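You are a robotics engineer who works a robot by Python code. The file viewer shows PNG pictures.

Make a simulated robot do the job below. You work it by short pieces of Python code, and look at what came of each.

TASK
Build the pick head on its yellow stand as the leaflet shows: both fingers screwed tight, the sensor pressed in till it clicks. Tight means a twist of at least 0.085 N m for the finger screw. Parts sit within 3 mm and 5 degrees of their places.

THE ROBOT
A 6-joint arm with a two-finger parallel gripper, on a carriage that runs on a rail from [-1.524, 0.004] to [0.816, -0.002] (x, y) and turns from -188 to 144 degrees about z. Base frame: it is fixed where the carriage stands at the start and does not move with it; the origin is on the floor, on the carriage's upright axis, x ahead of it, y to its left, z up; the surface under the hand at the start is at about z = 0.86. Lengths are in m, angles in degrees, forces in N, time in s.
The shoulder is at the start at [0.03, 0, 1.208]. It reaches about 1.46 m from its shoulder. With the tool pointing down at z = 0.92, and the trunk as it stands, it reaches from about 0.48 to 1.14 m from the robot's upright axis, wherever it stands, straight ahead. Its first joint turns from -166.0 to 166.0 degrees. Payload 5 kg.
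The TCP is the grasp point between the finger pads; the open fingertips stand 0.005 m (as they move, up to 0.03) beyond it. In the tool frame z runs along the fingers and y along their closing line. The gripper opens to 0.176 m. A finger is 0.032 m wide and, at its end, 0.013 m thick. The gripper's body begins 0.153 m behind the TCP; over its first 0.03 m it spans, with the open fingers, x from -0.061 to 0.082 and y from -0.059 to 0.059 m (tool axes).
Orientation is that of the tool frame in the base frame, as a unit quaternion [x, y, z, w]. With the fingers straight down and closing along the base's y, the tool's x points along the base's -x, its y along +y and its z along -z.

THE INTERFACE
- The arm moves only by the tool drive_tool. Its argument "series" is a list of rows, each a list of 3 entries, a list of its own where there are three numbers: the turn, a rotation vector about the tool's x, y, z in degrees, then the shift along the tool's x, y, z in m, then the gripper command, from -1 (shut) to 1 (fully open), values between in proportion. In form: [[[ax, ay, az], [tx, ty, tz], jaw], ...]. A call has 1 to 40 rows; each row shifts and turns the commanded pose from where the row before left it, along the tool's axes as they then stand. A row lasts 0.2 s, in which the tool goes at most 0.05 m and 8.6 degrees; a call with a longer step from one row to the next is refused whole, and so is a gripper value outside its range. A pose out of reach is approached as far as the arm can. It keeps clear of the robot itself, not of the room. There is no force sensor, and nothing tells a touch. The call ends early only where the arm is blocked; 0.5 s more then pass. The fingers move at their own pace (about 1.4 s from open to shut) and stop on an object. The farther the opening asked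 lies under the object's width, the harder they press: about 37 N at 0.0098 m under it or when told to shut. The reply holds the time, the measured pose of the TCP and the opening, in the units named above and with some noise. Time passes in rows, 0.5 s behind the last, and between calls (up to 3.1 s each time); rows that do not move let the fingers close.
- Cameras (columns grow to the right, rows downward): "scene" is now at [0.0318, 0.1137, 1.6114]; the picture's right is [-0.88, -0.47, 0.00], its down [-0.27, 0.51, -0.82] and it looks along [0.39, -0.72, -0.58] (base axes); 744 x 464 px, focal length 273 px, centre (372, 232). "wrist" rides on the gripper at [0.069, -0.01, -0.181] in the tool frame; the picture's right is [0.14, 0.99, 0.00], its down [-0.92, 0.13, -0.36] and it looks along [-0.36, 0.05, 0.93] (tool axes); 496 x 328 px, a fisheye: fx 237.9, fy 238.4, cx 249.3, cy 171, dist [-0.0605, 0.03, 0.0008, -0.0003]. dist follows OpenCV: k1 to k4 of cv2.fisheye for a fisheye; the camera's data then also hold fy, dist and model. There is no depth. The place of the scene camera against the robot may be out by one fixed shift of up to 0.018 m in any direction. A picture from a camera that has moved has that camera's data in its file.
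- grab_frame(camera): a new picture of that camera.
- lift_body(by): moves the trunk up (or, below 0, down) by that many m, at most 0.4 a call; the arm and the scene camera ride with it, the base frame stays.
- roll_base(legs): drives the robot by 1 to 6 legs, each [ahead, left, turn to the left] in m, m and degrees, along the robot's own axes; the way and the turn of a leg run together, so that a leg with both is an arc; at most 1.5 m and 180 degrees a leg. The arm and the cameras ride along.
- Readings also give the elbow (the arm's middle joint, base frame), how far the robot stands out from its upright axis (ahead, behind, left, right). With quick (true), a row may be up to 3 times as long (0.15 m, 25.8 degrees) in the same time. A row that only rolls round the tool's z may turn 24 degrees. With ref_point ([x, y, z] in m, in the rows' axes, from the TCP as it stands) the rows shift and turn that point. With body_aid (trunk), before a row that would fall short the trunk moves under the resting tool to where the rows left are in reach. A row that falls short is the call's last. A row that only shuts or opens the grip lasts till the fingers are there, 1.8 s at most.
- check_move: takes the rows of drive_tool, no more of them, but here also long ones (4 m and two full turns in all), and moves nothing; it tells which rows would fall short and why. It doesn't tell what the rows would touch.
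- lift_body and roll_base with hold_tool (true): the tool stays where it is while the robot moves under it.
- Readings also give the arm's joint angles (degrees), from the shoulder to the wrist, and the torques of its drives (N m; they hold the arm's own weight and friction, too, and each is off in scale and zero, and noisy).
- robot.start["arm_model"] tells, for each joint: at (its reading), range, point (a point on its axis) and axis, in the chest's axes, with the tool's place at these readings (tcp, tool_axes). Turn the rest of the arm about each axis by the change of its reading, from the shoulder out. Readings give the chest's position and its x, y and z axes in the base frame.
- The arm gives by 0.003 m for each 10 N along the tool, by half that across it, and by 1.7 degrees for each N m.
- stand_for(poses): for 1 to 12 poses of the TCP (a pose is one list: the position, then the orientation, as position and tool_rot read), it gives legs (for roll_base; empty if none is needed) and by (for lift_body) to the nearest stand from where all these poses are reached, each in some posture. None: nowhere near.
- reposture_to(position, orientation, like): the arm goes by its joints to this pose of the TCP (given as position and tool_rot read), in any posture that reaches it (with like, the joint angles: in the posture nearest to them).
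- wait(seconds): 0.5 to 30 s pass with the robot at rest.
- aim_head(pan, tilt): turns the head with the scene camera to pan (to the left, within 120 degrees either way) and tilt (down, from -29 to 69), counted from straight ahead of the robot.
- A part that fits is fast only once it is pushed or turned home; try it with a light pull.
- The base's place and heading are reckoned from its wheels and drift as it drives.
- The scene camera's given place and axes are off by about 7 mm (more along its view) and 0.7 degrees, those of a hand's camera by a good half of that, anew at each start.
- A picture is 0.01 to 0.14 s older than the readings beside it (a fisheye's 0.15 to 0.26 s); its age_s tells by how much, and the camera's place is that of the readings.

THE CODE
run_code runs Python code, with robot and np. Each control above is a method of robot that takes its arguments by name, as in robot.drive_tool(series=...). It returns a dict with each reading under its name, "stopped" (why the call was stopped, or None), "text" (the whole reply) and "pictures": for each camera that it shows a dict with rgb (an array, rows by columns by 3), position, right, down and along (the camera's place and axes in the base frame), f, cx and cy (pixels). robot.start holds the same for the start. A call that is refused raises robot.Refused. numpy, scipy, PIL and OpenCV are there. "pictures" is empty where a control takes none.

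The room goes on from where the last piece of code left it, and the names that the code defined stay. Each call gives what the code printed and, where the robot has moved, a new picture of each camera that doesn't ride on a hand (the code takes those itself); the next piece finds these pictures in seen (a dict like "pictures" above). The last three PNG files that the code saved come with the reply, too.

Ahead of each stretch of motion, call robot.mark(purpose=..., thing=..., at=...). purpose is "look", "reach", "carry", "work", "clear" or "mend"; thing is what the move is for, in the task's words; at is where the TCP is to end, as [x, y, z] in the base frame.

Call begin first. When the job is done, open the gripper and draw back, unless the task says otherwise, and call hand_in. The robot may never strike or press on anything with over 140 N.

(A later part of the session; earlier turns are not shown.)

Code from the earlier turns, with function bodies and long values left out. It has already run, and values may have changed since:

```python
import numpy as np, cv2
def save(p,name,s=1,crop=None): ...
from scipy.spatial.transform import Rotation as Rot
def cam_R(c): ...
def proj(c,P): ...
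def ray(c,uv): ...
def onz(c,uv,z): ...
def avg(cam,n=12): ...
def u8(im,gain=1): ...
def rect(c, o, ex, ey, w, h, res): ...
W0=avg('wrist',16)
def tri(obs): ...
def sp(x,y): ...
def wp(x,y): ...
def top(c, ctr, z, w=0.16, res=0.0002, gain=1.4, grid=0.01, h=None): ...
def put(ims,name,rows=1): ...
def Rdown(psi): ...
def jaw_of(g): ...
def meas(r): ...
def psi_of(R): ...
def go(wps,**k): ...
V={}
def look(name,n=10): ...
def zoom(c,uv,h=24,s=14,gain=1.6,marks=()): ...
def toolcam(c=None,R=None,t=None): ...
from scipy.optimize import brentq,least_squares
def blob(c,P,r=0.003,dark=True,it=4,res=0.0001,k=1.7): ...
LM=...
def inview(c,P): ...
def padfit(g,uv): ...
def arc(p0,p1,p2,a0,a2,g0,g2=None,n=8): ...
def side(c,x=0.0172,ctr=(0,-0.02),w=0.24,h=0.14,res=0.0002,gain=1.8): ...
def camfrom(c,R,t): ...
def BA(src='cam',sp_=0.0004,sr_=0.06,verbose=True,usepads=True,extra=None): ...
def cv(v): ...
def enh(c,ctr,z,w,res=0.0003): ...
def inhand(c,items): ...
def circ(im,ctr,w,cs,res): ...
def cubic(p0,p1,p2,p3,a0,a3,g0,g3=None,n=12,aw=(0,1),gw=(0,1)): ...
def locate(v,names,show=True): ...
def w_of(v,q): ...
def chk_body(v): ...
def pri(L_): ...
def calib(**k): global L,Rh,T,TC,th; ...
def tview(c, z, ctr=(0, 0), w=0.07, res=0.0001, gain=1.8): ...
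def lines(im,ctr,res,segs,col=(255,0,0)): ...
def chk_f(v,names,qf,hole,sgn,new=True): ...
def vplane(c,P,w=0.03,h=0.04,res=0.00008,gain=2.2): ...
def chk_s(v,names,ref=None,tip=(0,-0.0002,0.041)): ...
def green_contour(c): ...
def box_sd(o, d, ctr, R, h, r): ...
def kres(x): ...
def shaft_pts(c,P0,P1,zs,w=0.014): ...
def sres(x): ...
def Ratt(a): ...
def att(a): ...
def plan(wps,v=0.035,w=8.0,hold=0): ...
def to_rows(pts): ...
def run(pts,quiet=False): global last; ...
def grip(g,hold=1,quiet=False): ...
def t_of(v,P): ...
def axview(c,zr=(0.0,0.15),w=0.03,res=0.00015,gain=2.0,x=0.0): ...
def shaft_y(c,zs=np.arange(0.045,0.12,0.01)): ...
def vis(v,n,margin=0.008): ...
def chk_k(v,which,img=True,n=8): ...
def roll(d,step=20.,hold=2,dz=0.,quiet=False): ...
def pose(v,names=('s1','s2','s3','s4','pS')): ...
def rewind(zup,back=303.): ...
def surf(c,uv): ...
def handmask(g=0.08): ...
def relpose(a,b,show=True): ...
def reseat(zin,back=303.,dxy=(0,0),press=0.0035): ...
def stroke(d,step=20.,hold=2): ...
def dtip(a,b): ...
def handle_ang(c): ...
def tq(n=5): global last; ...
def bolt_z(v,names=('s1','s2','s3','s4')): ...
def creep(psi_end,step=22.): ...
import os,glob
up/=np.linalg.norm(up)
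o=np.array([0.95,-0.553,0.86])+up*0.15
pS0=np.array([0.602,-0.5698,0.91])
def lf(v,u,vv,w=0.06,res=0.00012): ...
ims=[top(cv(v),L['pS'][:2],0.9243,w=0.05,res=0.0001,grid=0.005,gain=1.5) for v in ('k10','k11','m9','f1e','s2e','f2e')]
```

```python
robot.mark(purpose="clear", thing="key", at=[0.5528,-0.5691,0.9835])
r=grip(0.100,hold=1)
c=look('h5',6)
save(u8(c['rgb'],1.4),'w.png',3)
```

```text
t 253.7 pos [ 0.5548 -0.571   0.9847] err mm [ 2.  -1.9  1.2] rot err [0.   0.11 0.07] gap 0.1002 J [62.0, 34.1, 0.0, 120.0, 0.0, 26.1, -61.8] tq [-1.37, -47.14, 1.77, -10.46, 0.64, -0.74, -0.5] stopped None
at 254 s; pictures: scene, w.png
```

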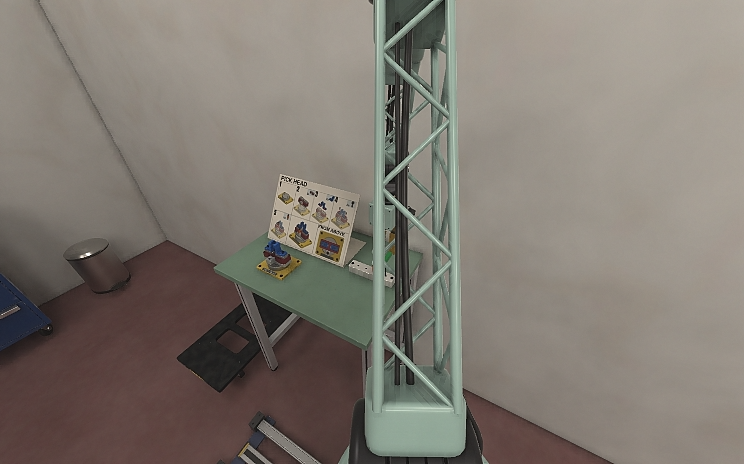

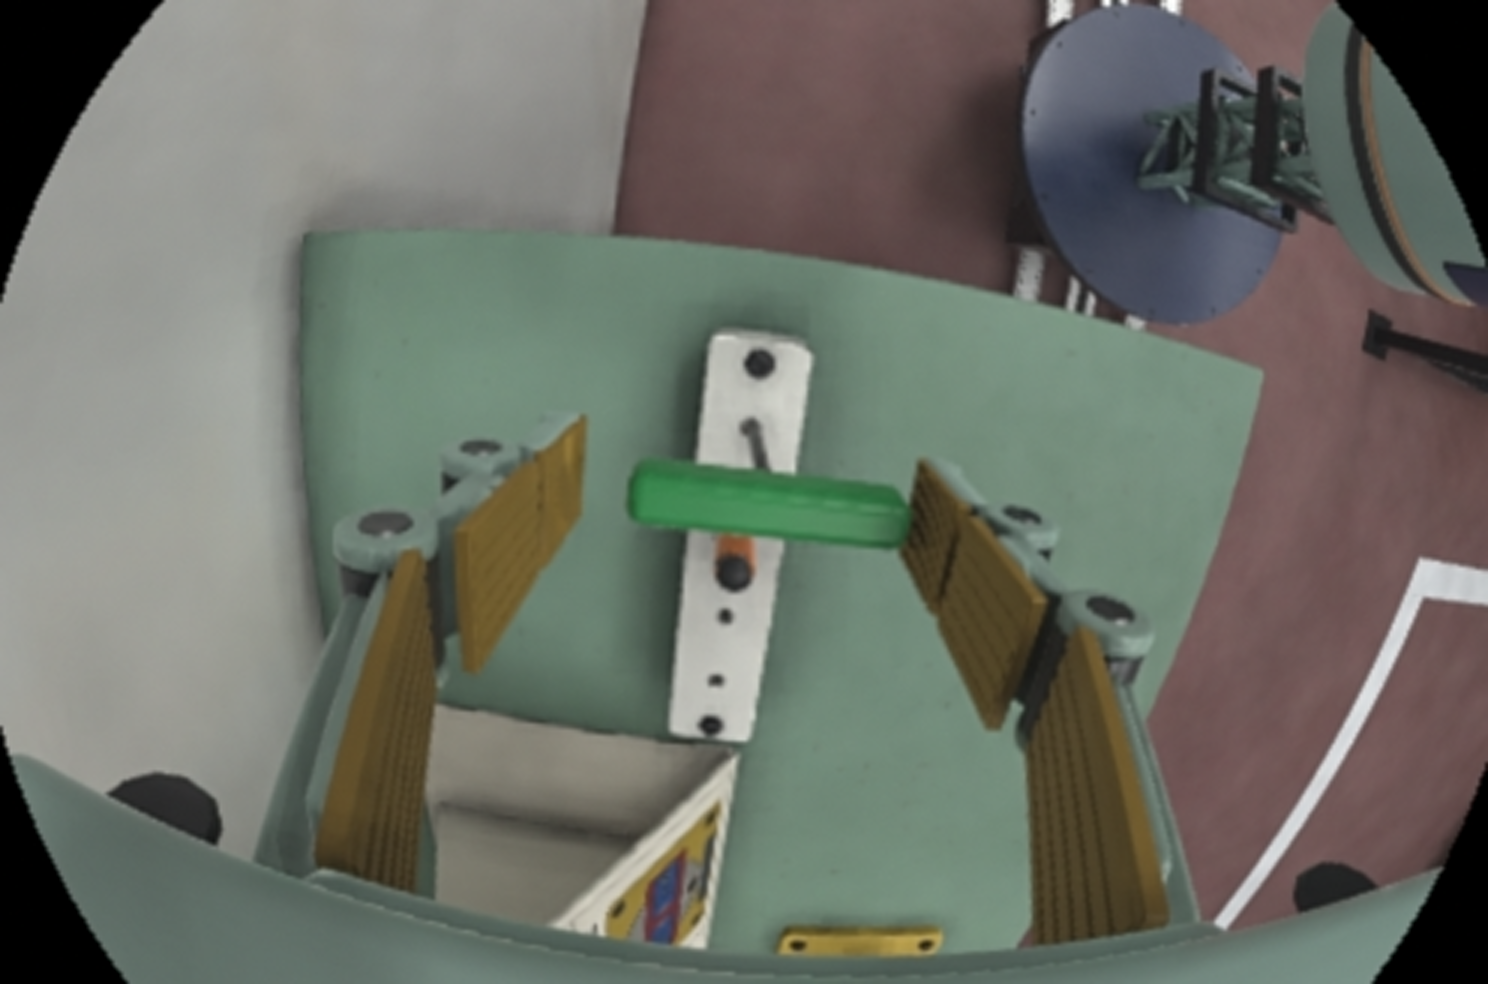

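```python
c=look('h6',8)
T['h6']=(c['tR'],c['tp'],np.zeros(6))
print(LM['r0'],LM['r1'])
locate('h6',['r0','r1','s1','s4'])
put([tview(c,0.005,ctr=(0,0.03),w=0.07),tview(V['h4'],0.005,ctr=(0,0.03),w=0.07)],'a.png',1)
put([tview(c,0.9835-0.920,ctr=(-0.048,0),w=0.04,res=0.00008,gain=1.4)],'b.png',1)
```

```text
([0.528, -0.571, 0.89], 0.0045) ([0.703, -0.571, 0.89], 0.0045)
   r0 [252.7 120.8] [ 0.16 -0.66  0.  ] 5.8
   r1 [236.5 241.4] [ 0.53 -0.68  0.  ] 5.76
at 254 s; pictures: a.png, b.png
```

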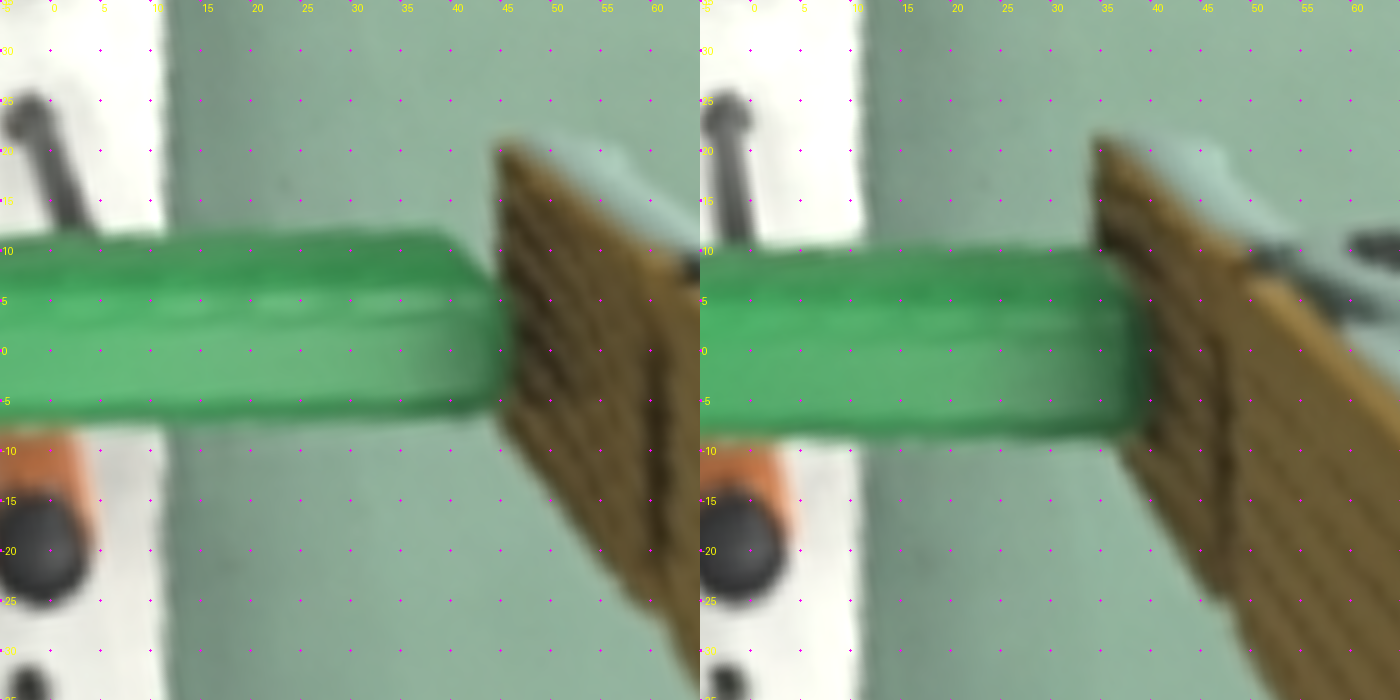

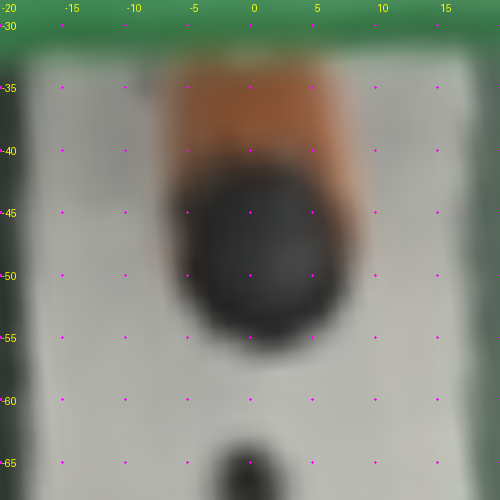

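```python
robot.mark(purpose="reach", thing="sensor", at=[0.5983,-0.5686,0.929])
r=go([((0.580,-0.5680,0.9835),179.7,0.100,0.018),((0.592,-0.5682,0.979),179.7,0.100,0.018),((0.5983,-0.5686,0.967),179.7,0.070,0.012),((0.5983,-0.5686,0.942),179.7,0.034,0.012)],hold=2)
c=look('n1',8)
T['n1']=(c['tR'],c['tp'],np.zeros(6))
save(u8(c['rgb'],1.4),'w.png',3)
put([tview(c,0.942-0.920,w=0.06,res=0.0001,gain=1.6),tview(c,0.942-0.892,w=0.06,res=0.0001,gain=1.6)],'b.png',1)
```

```text
t 255.8 pos [ 0.5987 -0.57    0.9436] err mm [ 0.4 -1.4  1.6] rot err [-0.23 -0.23  0.41] gap 0.0345 J [58.6, 38.3, 0.0, 118.2, 0.0, 23.2, -58.6] tq [-0.87, -50.03, 1.74, -7.89, 0.45, -0.99, -0.58] stopped None
at 256 s; pictures: scene, w.png, b.png
```

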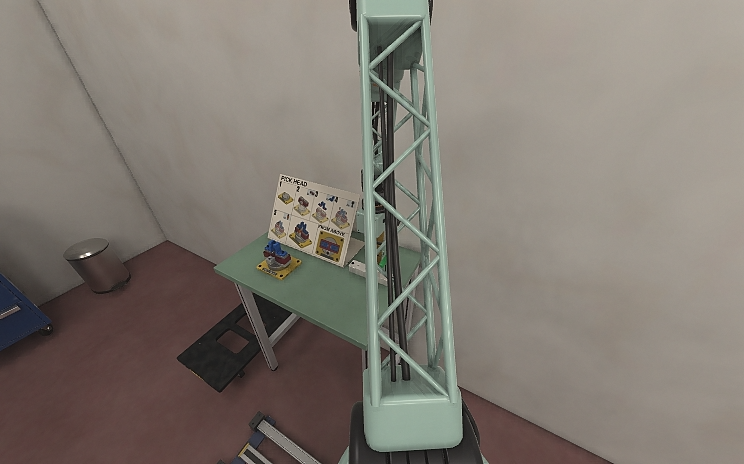

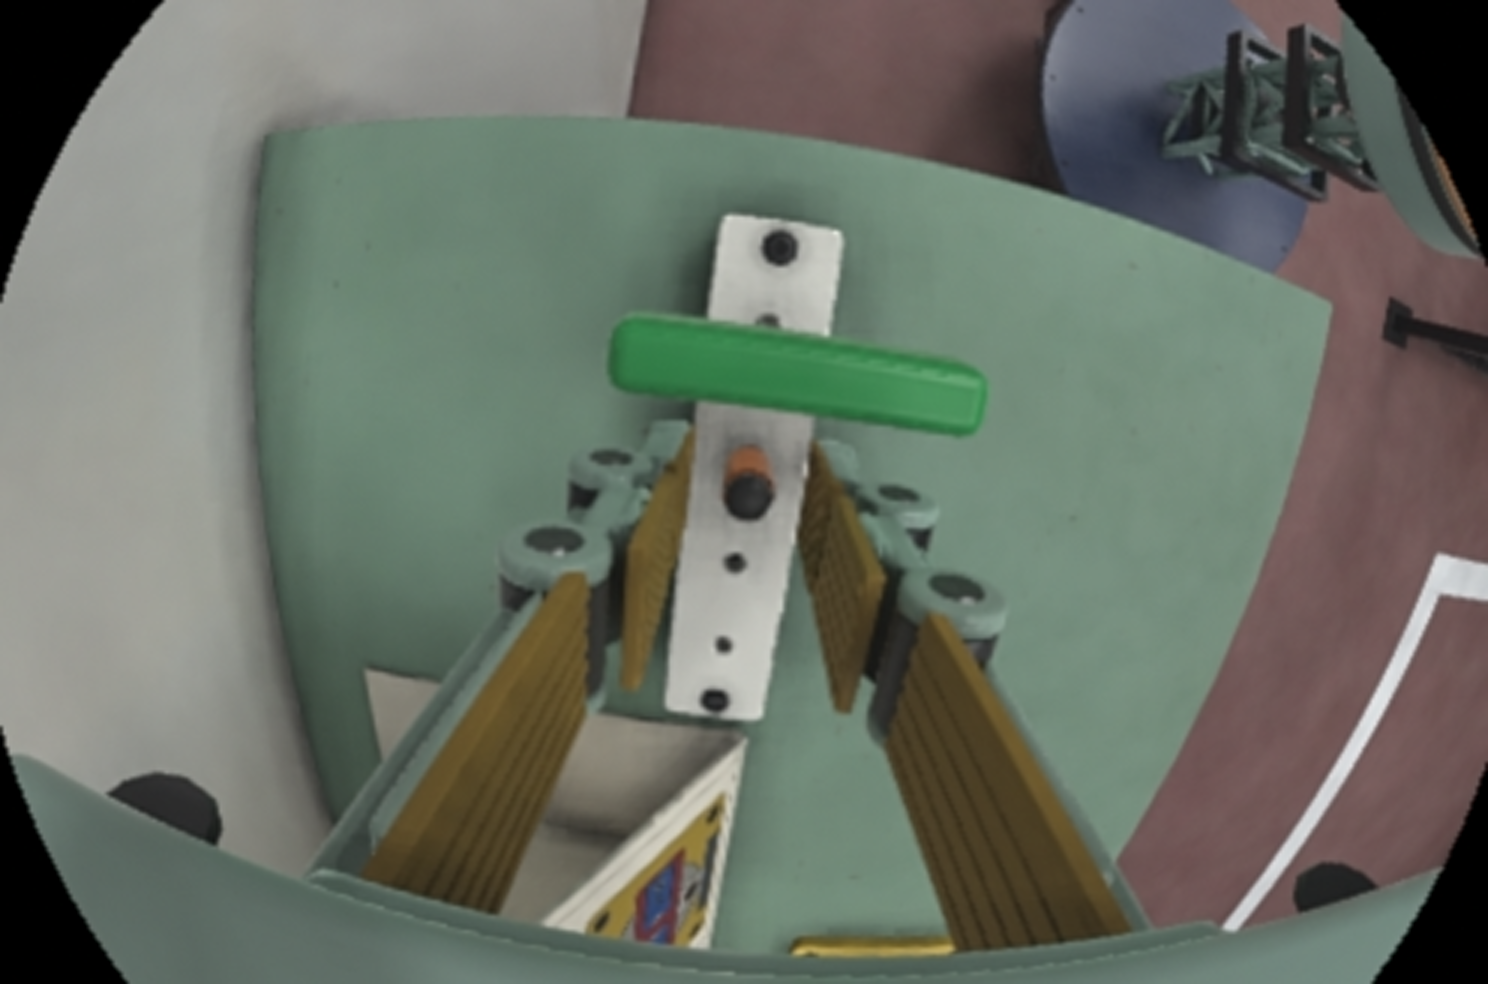

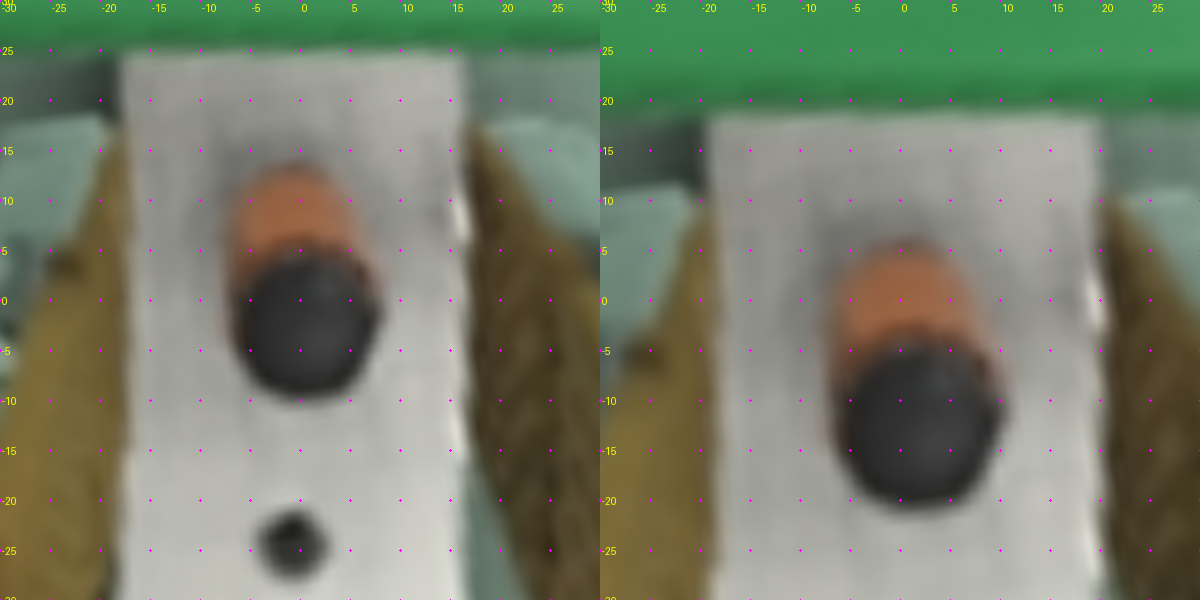

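```python
r=go([((0.5983,-0.5683,0.928),179.7,0.024,0.008)],hold=0)
r=grip(0.0,hold=2)
c=look('n2',10)
T['n2']=(c['tR'],c['tp'],np.zeros(6))
save(u8(c['rgb'],1.4),'w.png',3)
put([tview(c,0.928-0.920,w=0.06,res=0.0001,gain=1.9),tview(c,0.928-0.892,w=0.06,res=0.0001,gain=1.9)],'b.png',1)
```

```text
t 257.0 pos [ 0.5994 -0.5696  0.9284] err mm [ 1.1 -1.3  0.4] rot err [-0.23 -0.23  0.41] gap 0.0246 J [58.5, 39.5, 0.0, 118.4, 0.0, 21.9, -58.5] tq [-2.67, -50.31, 2.29, -9.17, 0.52, -0.78, -0.58] stopped None
t 258.2 pos [ 0.5994 -0.5695  0.9283] err mm [ 1.1 -1.2  0.3] rot err [-0.23 -0.23  0.41] gap 0.016 J [58.5, 39.5, 0.0, 118.4, 0.0, 21.9, -58.5] tq [-1.62, -50.57, 2.92, -8.46, 0.71, -0.96, -0.46] stopped None
at 258 s; pictures: scene, w.png, b.png
```

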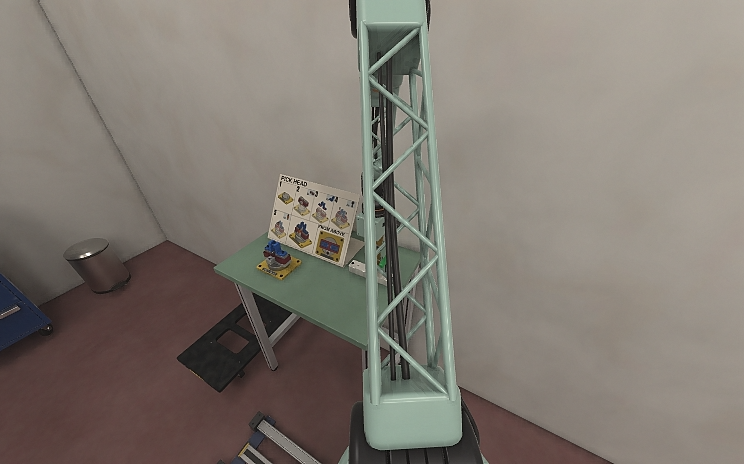

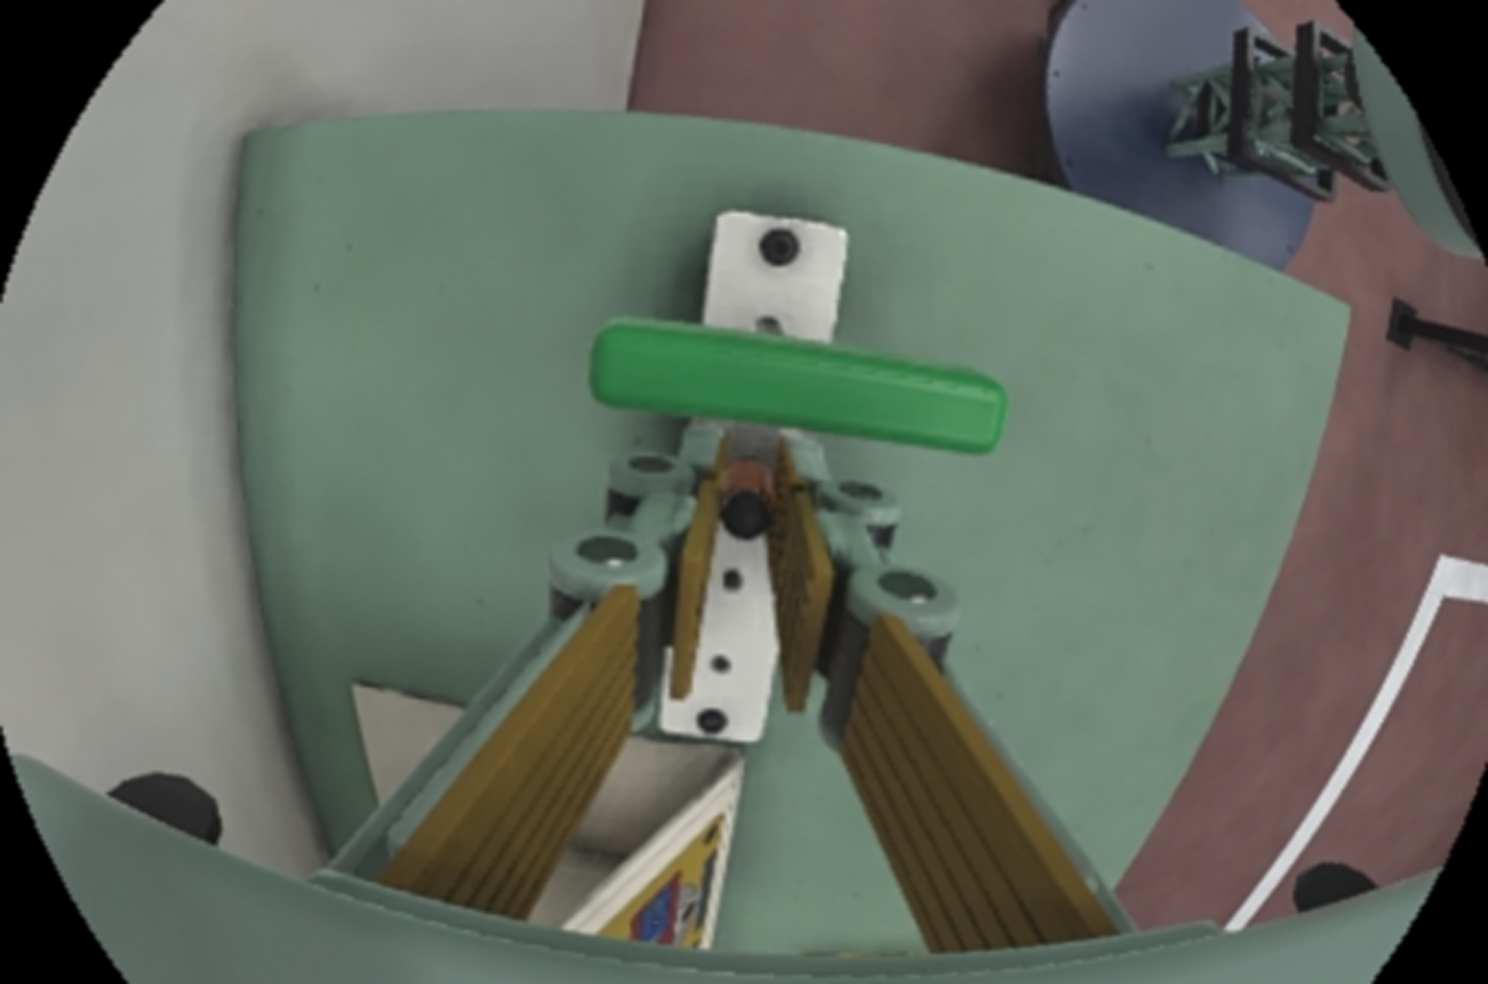

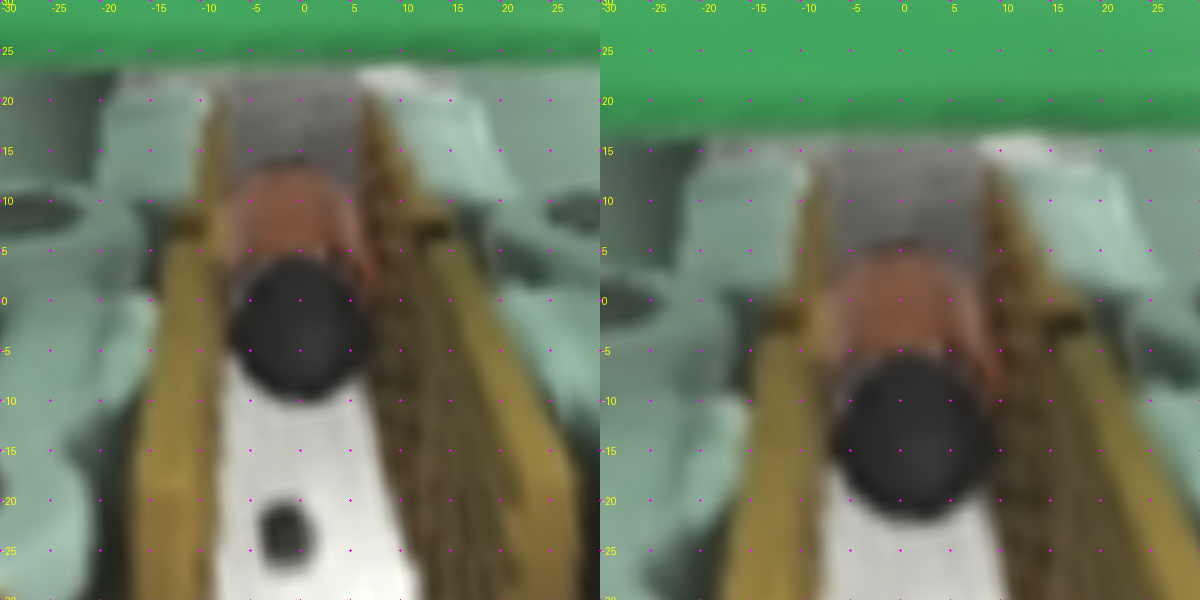

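```python
robot.mark(purpose="carry", thing="sensor", at=[0.9737,-0.4037,0.975])
p0=np.array([0.5983,-0.5683,0.958]); p3=np.array([0.9737,-0.4037,1.010])
w=[((0.5983,-0.5683,0.946),179.7,0.0,0.010),(p0,179.7,0.0,0.02)]+cubic(p0,(0.605,-0.565,1.06),(0.965,-0.385,1.13),p3,179.7,90.0,0.0,n=16,aw=(0.18,0.88))
w[-1]=w[-1]+(0.02,)
pts=plan(w,v=0.04,w=8.0,hold=2)
for q,a,g in pts: print(q.round(3),a.round(0),end=' | ')
print(len(pts))
print(robot.check_move(series=to_rows(pts))['text'])
```

```text
[ 0.598 -0.568  0.93 ] [180.   0.   0.] | [ 0.598 -0.568  0.938] [180.   0.   0.] | [ 0.598 -0.568  0.949] [180.   0.   0.] | [ 0.604 -0.565  0.977] [180.   0.   0.] | [ 0.628 -0.553  1.005] [180.   0.   0.] | [ 0.658 -0.539  1.026] [176.   0.   0.] | [ 0.682 -0.527  1.037] [168.   0.   0.] | [ 0.707 -0.515  1.047] [161.   0.   0.] | [ 0.732 -0.503  1.055] [153.   0.   0.] | [ 0.758 -0.491  1.062] [145.   0.   0.] | [ 0.784 -0.478  1.067] [137.   0.   0.] | [ 0.81  -0.466  1.07 ] [129.   0.   0.] | [ 0.837 -0.454  1.072] [122.   0.   0.] | [ 0.863 -0.442  1.073] [114.   0.   0.] | [ 0.89  -0.43   1.071] [106.   0.   0.] | [ 0.916 -0.419  1.065] [98.  0.  0.] | [ 0.944 -0.409  1.054] [91.  0.  0.] | [ 0.969 -0.403  1.028] [90.  0.  0.] | [ 0.972 -0.403  1.015] [90.  0.  0.] | [ 0.974 -0.404  1.01 ] [90.  0.  0.] | [ 0.974 -0.404  1.01 ] [90.  0.  0.] | [ 0.974 -0.404  1.01 ] [90.  0.  0.] | 22
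every row is in reach
at 258 s; pictures: scene
```

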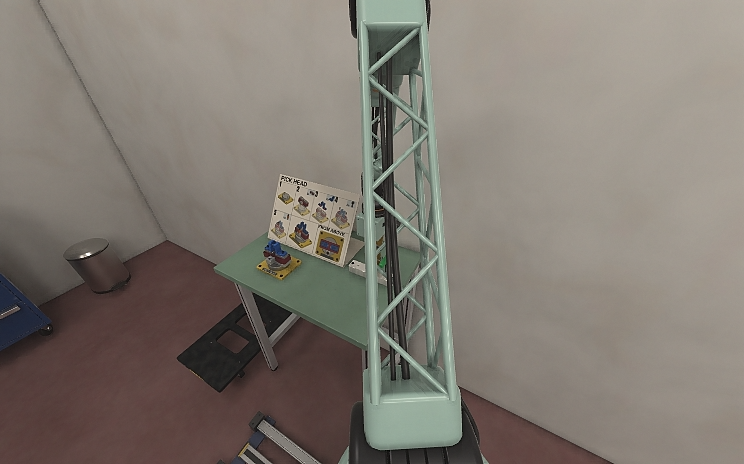

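```python
r=run(pts)
c=look('n3',10)
T['n3']=(c['tR'],c['tp'],np.zeros(6))
save(u8(c['rgb'],1.4),'w.png',3)
put([tview(c,0.037,w=0.06,res=0.0001,gain=1.7),tview(c,1.010-0.9243,w=0.06,res=0.0001,gain=1.7)],'b.png',1)
```

```text
t 262.9 pos [ 0.9747 -0.403   1.0119] err mm [1.  0.7 1.9] rot err [0.08 0.08 0.49] gap 0.016 J [29.2, 42.6, 0.0, 94.0, 0.2, 43.5, 60.2] tq [-3.62, -58.33, 1.65, -16.45, 0.51, -0.67, -0.8] stopped None
at 263 s; pictures: scene, w.png, b.png
```

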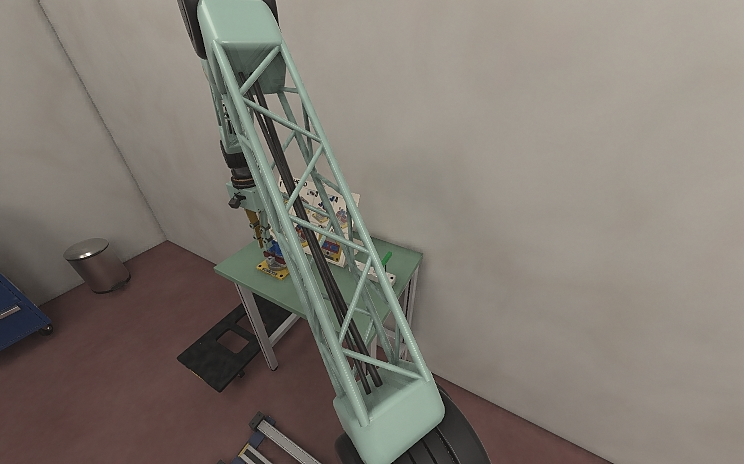

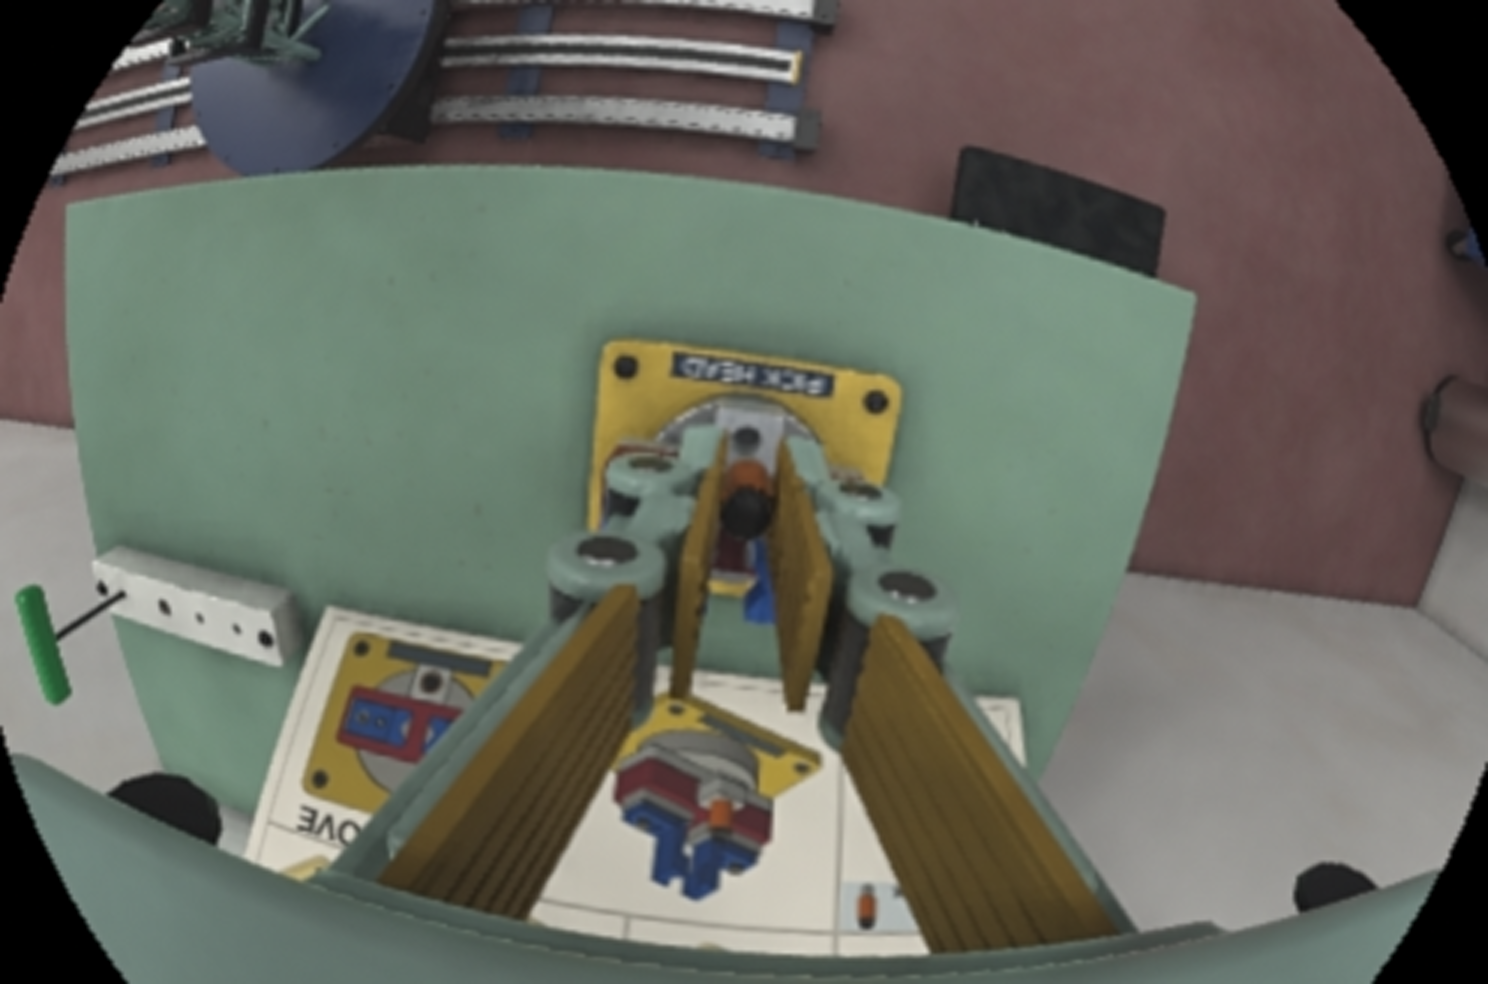

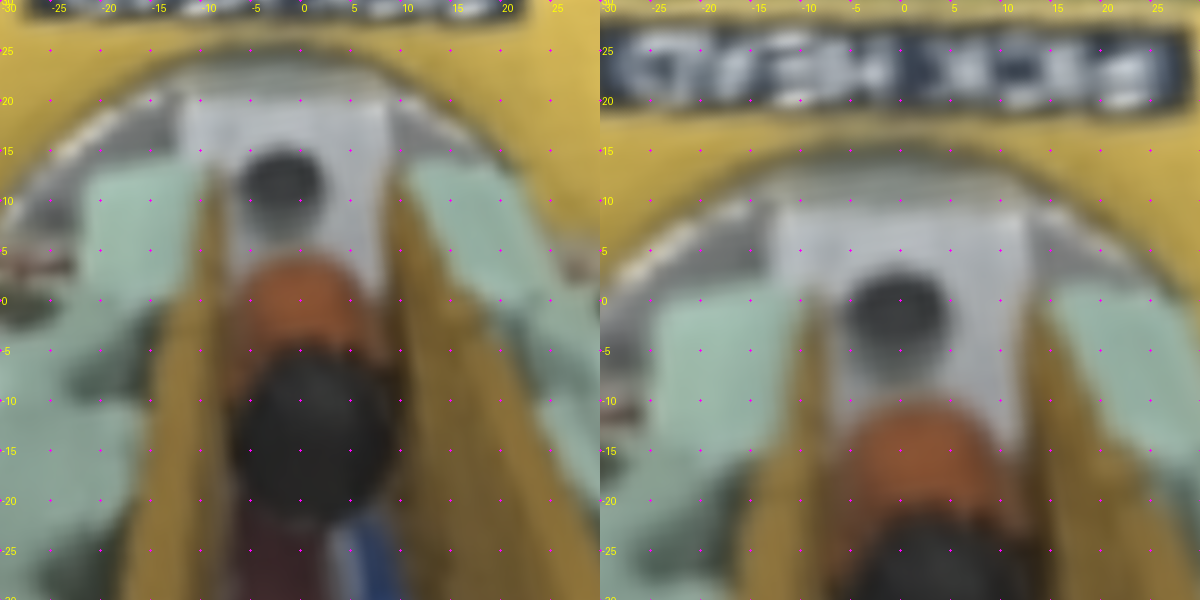

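```python
def pose2(v,names=('s1','s2','r0','r1'),show=True):
    c=V[v]; T[v]=(c['tR'],c['tp'],np.zeros(6)); ob={}
    for n in names:
        if inview(cv(v),L[n]):
            uv,Q,rad=blob(cv(v),L[n],LM[n][1],it=6)
            if show: print(' ',n,((Q-L[n])*1000).round(2),round(rad*1000,2))
            if 0.005<rad<0.0068 and np.linalg.norm(Q-L[n])<0.005: ob[n]=uv
    def f(x):
        R=Rot.from_rotvec(x[:3]*1e-3).as_matrix()@c['tR']; t=c['tp']+x[3:]*1e-3
        cc=camfrom(W0,R@Rh,t+R@th)
        return np.r_[np.concatenate([(proj(cc,L[n])-uv)/(0.15 if n[0]=='s' else 0.5) for n,uv in ob.items()]+[[]]),x[:3]/1.3,x[3:]/0.7]
    s=least_squares(f,np.zeros(6),loss='soft_l1',f_scale=1.5); x=s.x*1e-3
    T[v]=(Rot.from_rotvec(x[:3]).as_matrix()@c['tR'],c['tp']+x[3:],x)
    print(v,'tool at',T[v][1].round(4),'psi',round(psi_of(T[v][0]),2),'z axis',T[v][0][:,2].round(4),'cost',round(s.cost,2))
pose2('n3')
print('pS in tool',(t_of('n3',L['pS'])*1000).round(2))
zt=t_of('n3',L['pS'])[2]
c=V['n3']
put([tview(c,zt,ctr=(-0.003,0),w=0.036,res=0.00006,gain=1.7),tview(c,0.009,ctr=(-0.003,0),w=0.036,res=0.00006,gain=3.0),tview(c,0.037,ctr=(-0.003,0),w=0.036,res=0.00006,gain=2.0)],'b.png',1)
```

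```text
s1 [-0.29 -0.41  0.  ] 5.7
  s2 [-0.14 -0.2   0.  ] 5.71
  r0 [-1.   -1.17  0.  ] 5.37
  r1 [-0.5 -0.9  0. ] 5.71
n3 tool at [ 0.9749 -0.4028  1.0116] psi 90.46 z axis [-0.0011  0.0016 -1.    ] cost 0.45
pS in tool [-3.280e+00 -4.000e-02  8.738e+01]
at 263 s; pictures: b.png
```

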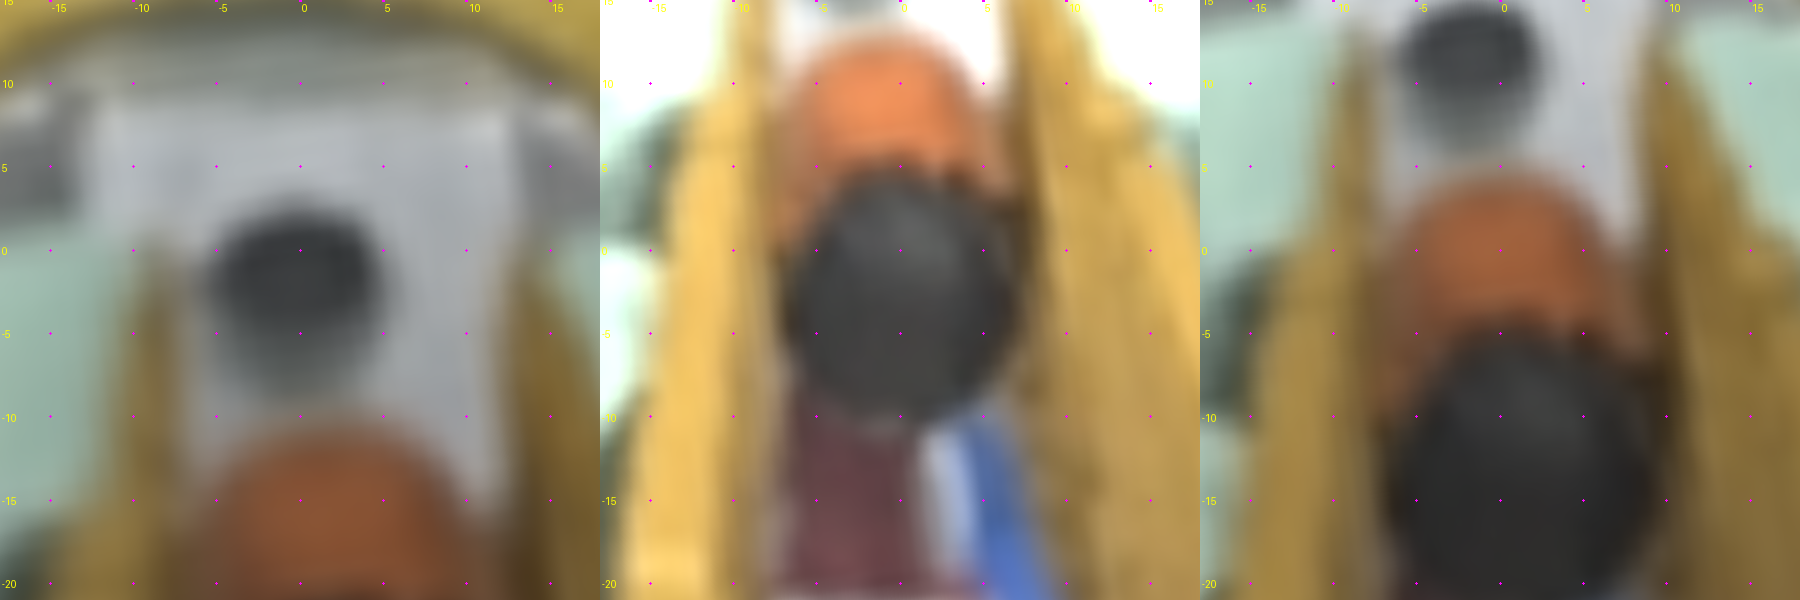

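```python
r=go([((0.9735,-0.4040,0.985),90.0,0.0,0.012),((0.9735,-0.4040,0.976),90.0,0.0,0.006)],hold=2)
c=look('n4',10); pose2('n4')
print('pS in tool',(t_of('n4',L['pS'])*1000).round(2))
zt=t_of('n4',L['pS'])[2]
print(tq(10))
save(u8(c['rgb'],1.4),'w.png',3)
put([tview(c,zt,ctr=(-0.003,0),w=0.036,res=0.00006,gain=1.9),tview(c,0.009,ctr=(-0.003,0),w=0.036,res=0.00006,gain=3.0),tview(c,0.037,ctr=(-0.003,0),w=0.036,res=0.00006,gain=2.0)],'b.png',1)
```

```text
t 264.5 pos [ 0.9744 -0.4043  0.9764] err mm [ 0.9 -0.3  0.4] rot err [-0.08  0.08  0.49] gap 0.016 J [29.1, 44.6, 0.0, 94.9, -0.1, 40.4, 60.6] tq [-2.63, -58.05, 2.17, -14.53, 0.5, -0.82, -0.53] stopped None
  s1 [-0.41 -1.07  0.  ] 5.82
  s2 [-0.74 -0.85  0.  ] 5.71
  r0 [ 0.46 -0.66  0.  ] 5.47
  r1 [ 0.26 -0.44  0.  ] 5.84
n4 tool at [ 0.9749 -0.4033  0.9768] psi 90.46 z axis [-0.0013 -0.0012 -1.    ] cost 1.83
pS in tool [-2.55 -0.13 52.59]
tq7 [-0.73, -0.57, -0.33, -0.54, -0.42, -0.67, -0.69, -0.56, -0.6, -0.59] mean over free -0.013 J7 60.6 rot [0.704, 0.71, -0.001, 0.0]
-0.01261904761904753
at 270 s; pictures: scene, w.png, b.png
```

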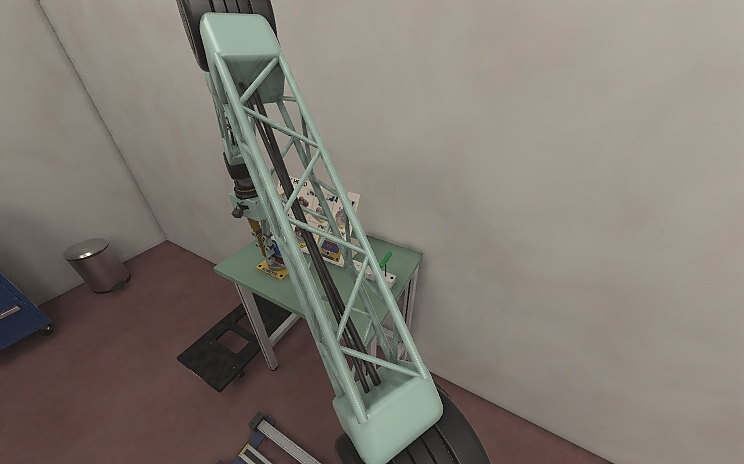

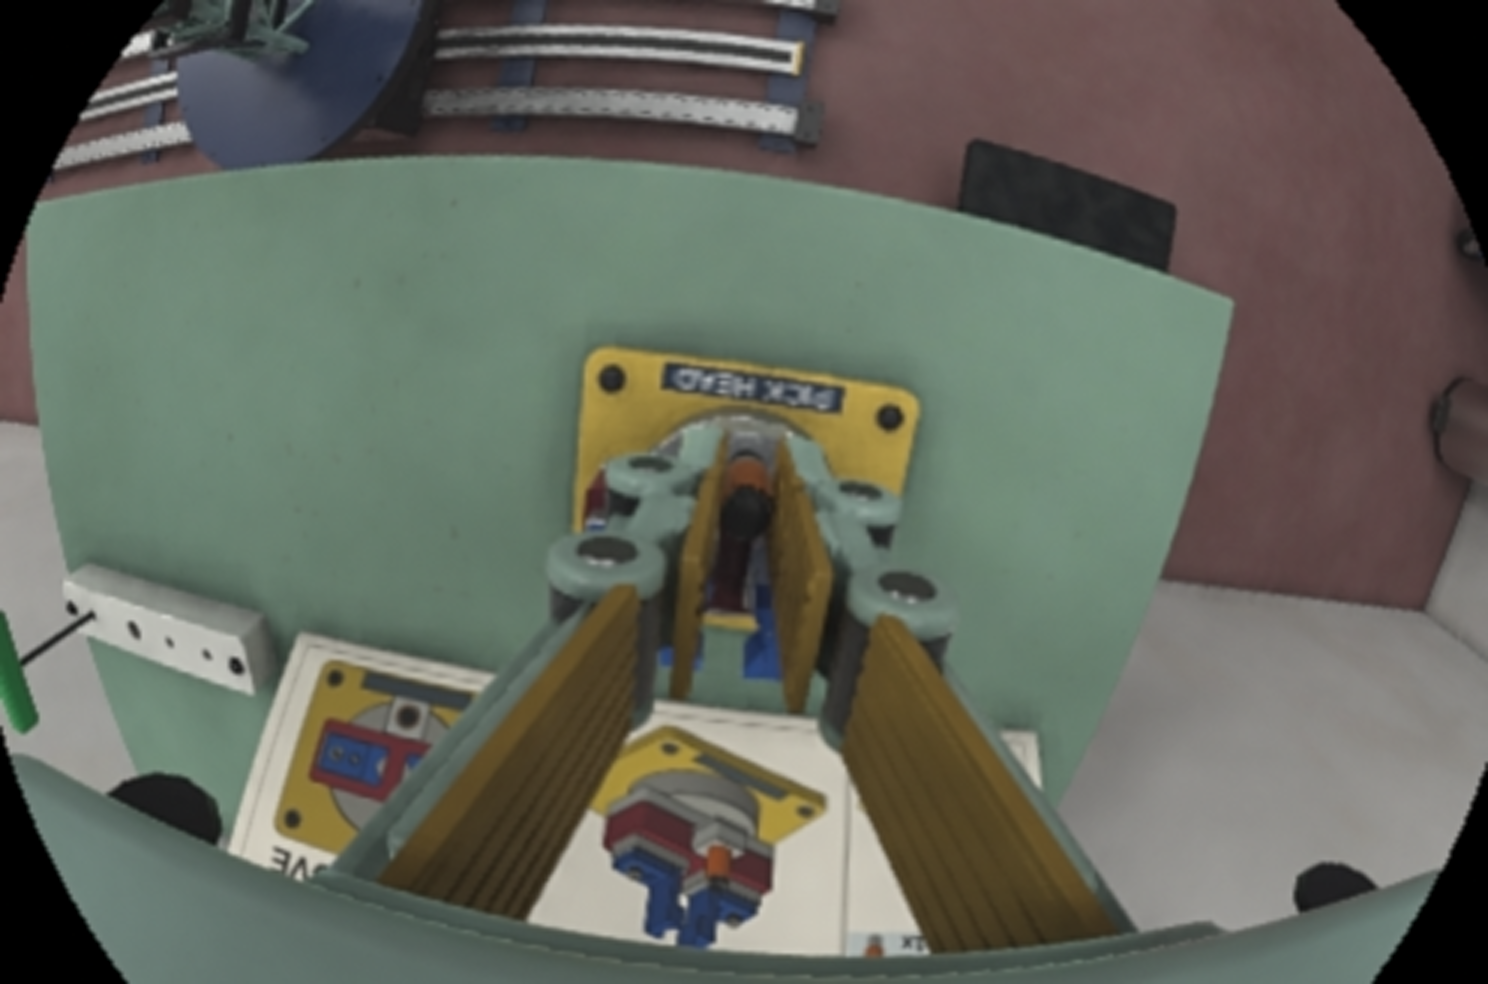

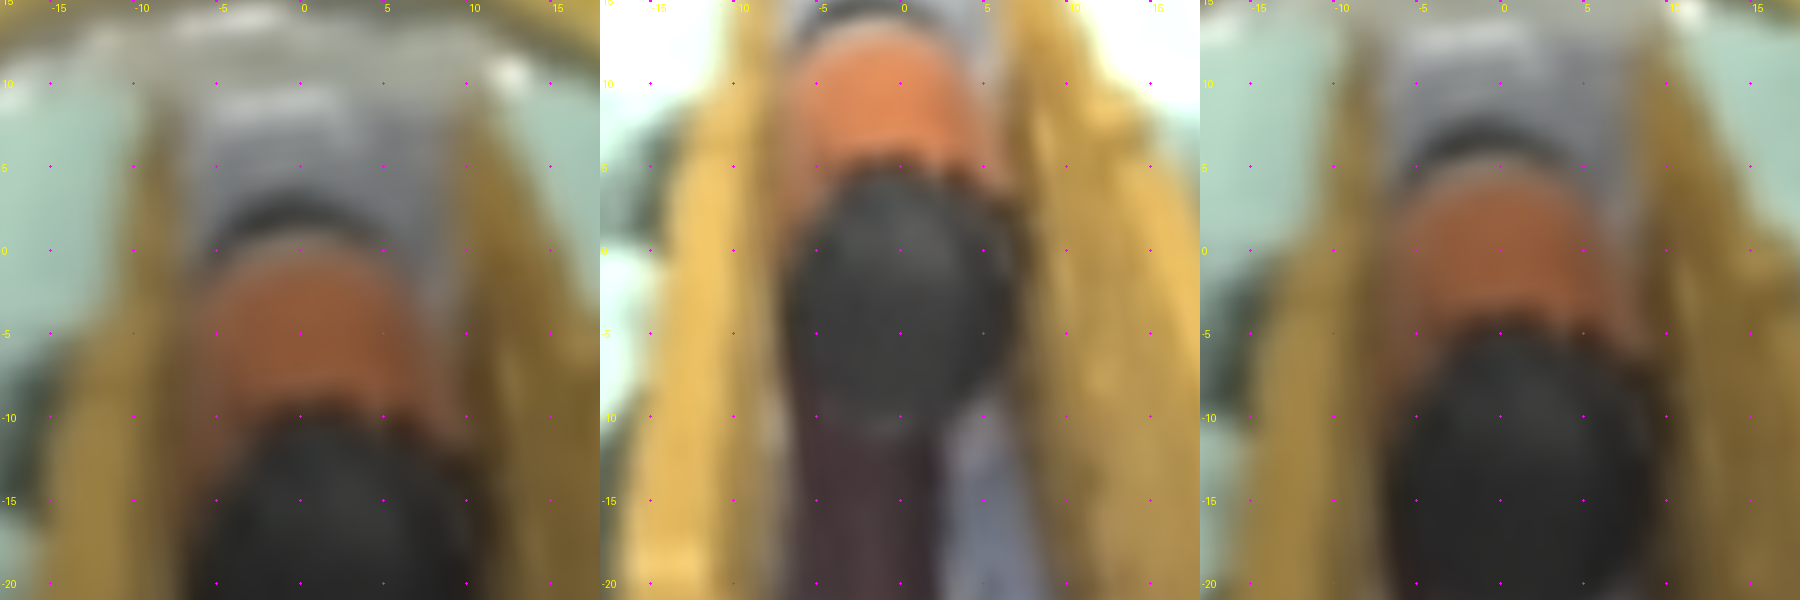

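```python
robot.mark(purpose="work", thing="sensor", at=[0.9735,-0.4039,0.960])
r=go([((0.9735,-0.4039,0.964),90.0,0.0,0.004)],hold=2)
c=look('n5',10); pose2('n5',show=False)
print('pS in tool',(t_of('n5',L['pS'])*1000).round(2))
zt=t_of('n5',L['pS'])[2]
save(u8(c['rgb'],1.4),'w.png',3)
put([tview(c,zt,ctr=(-0.003,0),w=0.036,res=0.00006,gain=2.2),tview(c,0.009,ctr=(-0.003,0),w=0.036,res=0.00006,gain=3.0),tview(c,0.037,ctr=(-0.003,0),w=0.036,res=0.00006,gain=2.2)],'b.png',1)
```

```text
t 271.8 pos [ 0.9741 -0.404   0.9647] err mm [ 0.6 -0.1  0.7] rot err [-0.   -0.16  0.49] gap 0.016 J [29.3, 45.3, 0.0, 95.4, 0.0, 39.1, 60.4] tq [-0.82, -58.58, 0.82, -12.53, -0.12, 0.55, -0.77] stopped None
n5 tool at [ 0.9743 -0.4041  0.9654] psi 90.47 z axis [ 2.6e-03 -2.0e-04 -1.0e+00] cost 0.8
pS in tool [-1.82  0.35 41.14]
at 272 s; pictures: scene, w.png, b.png
```

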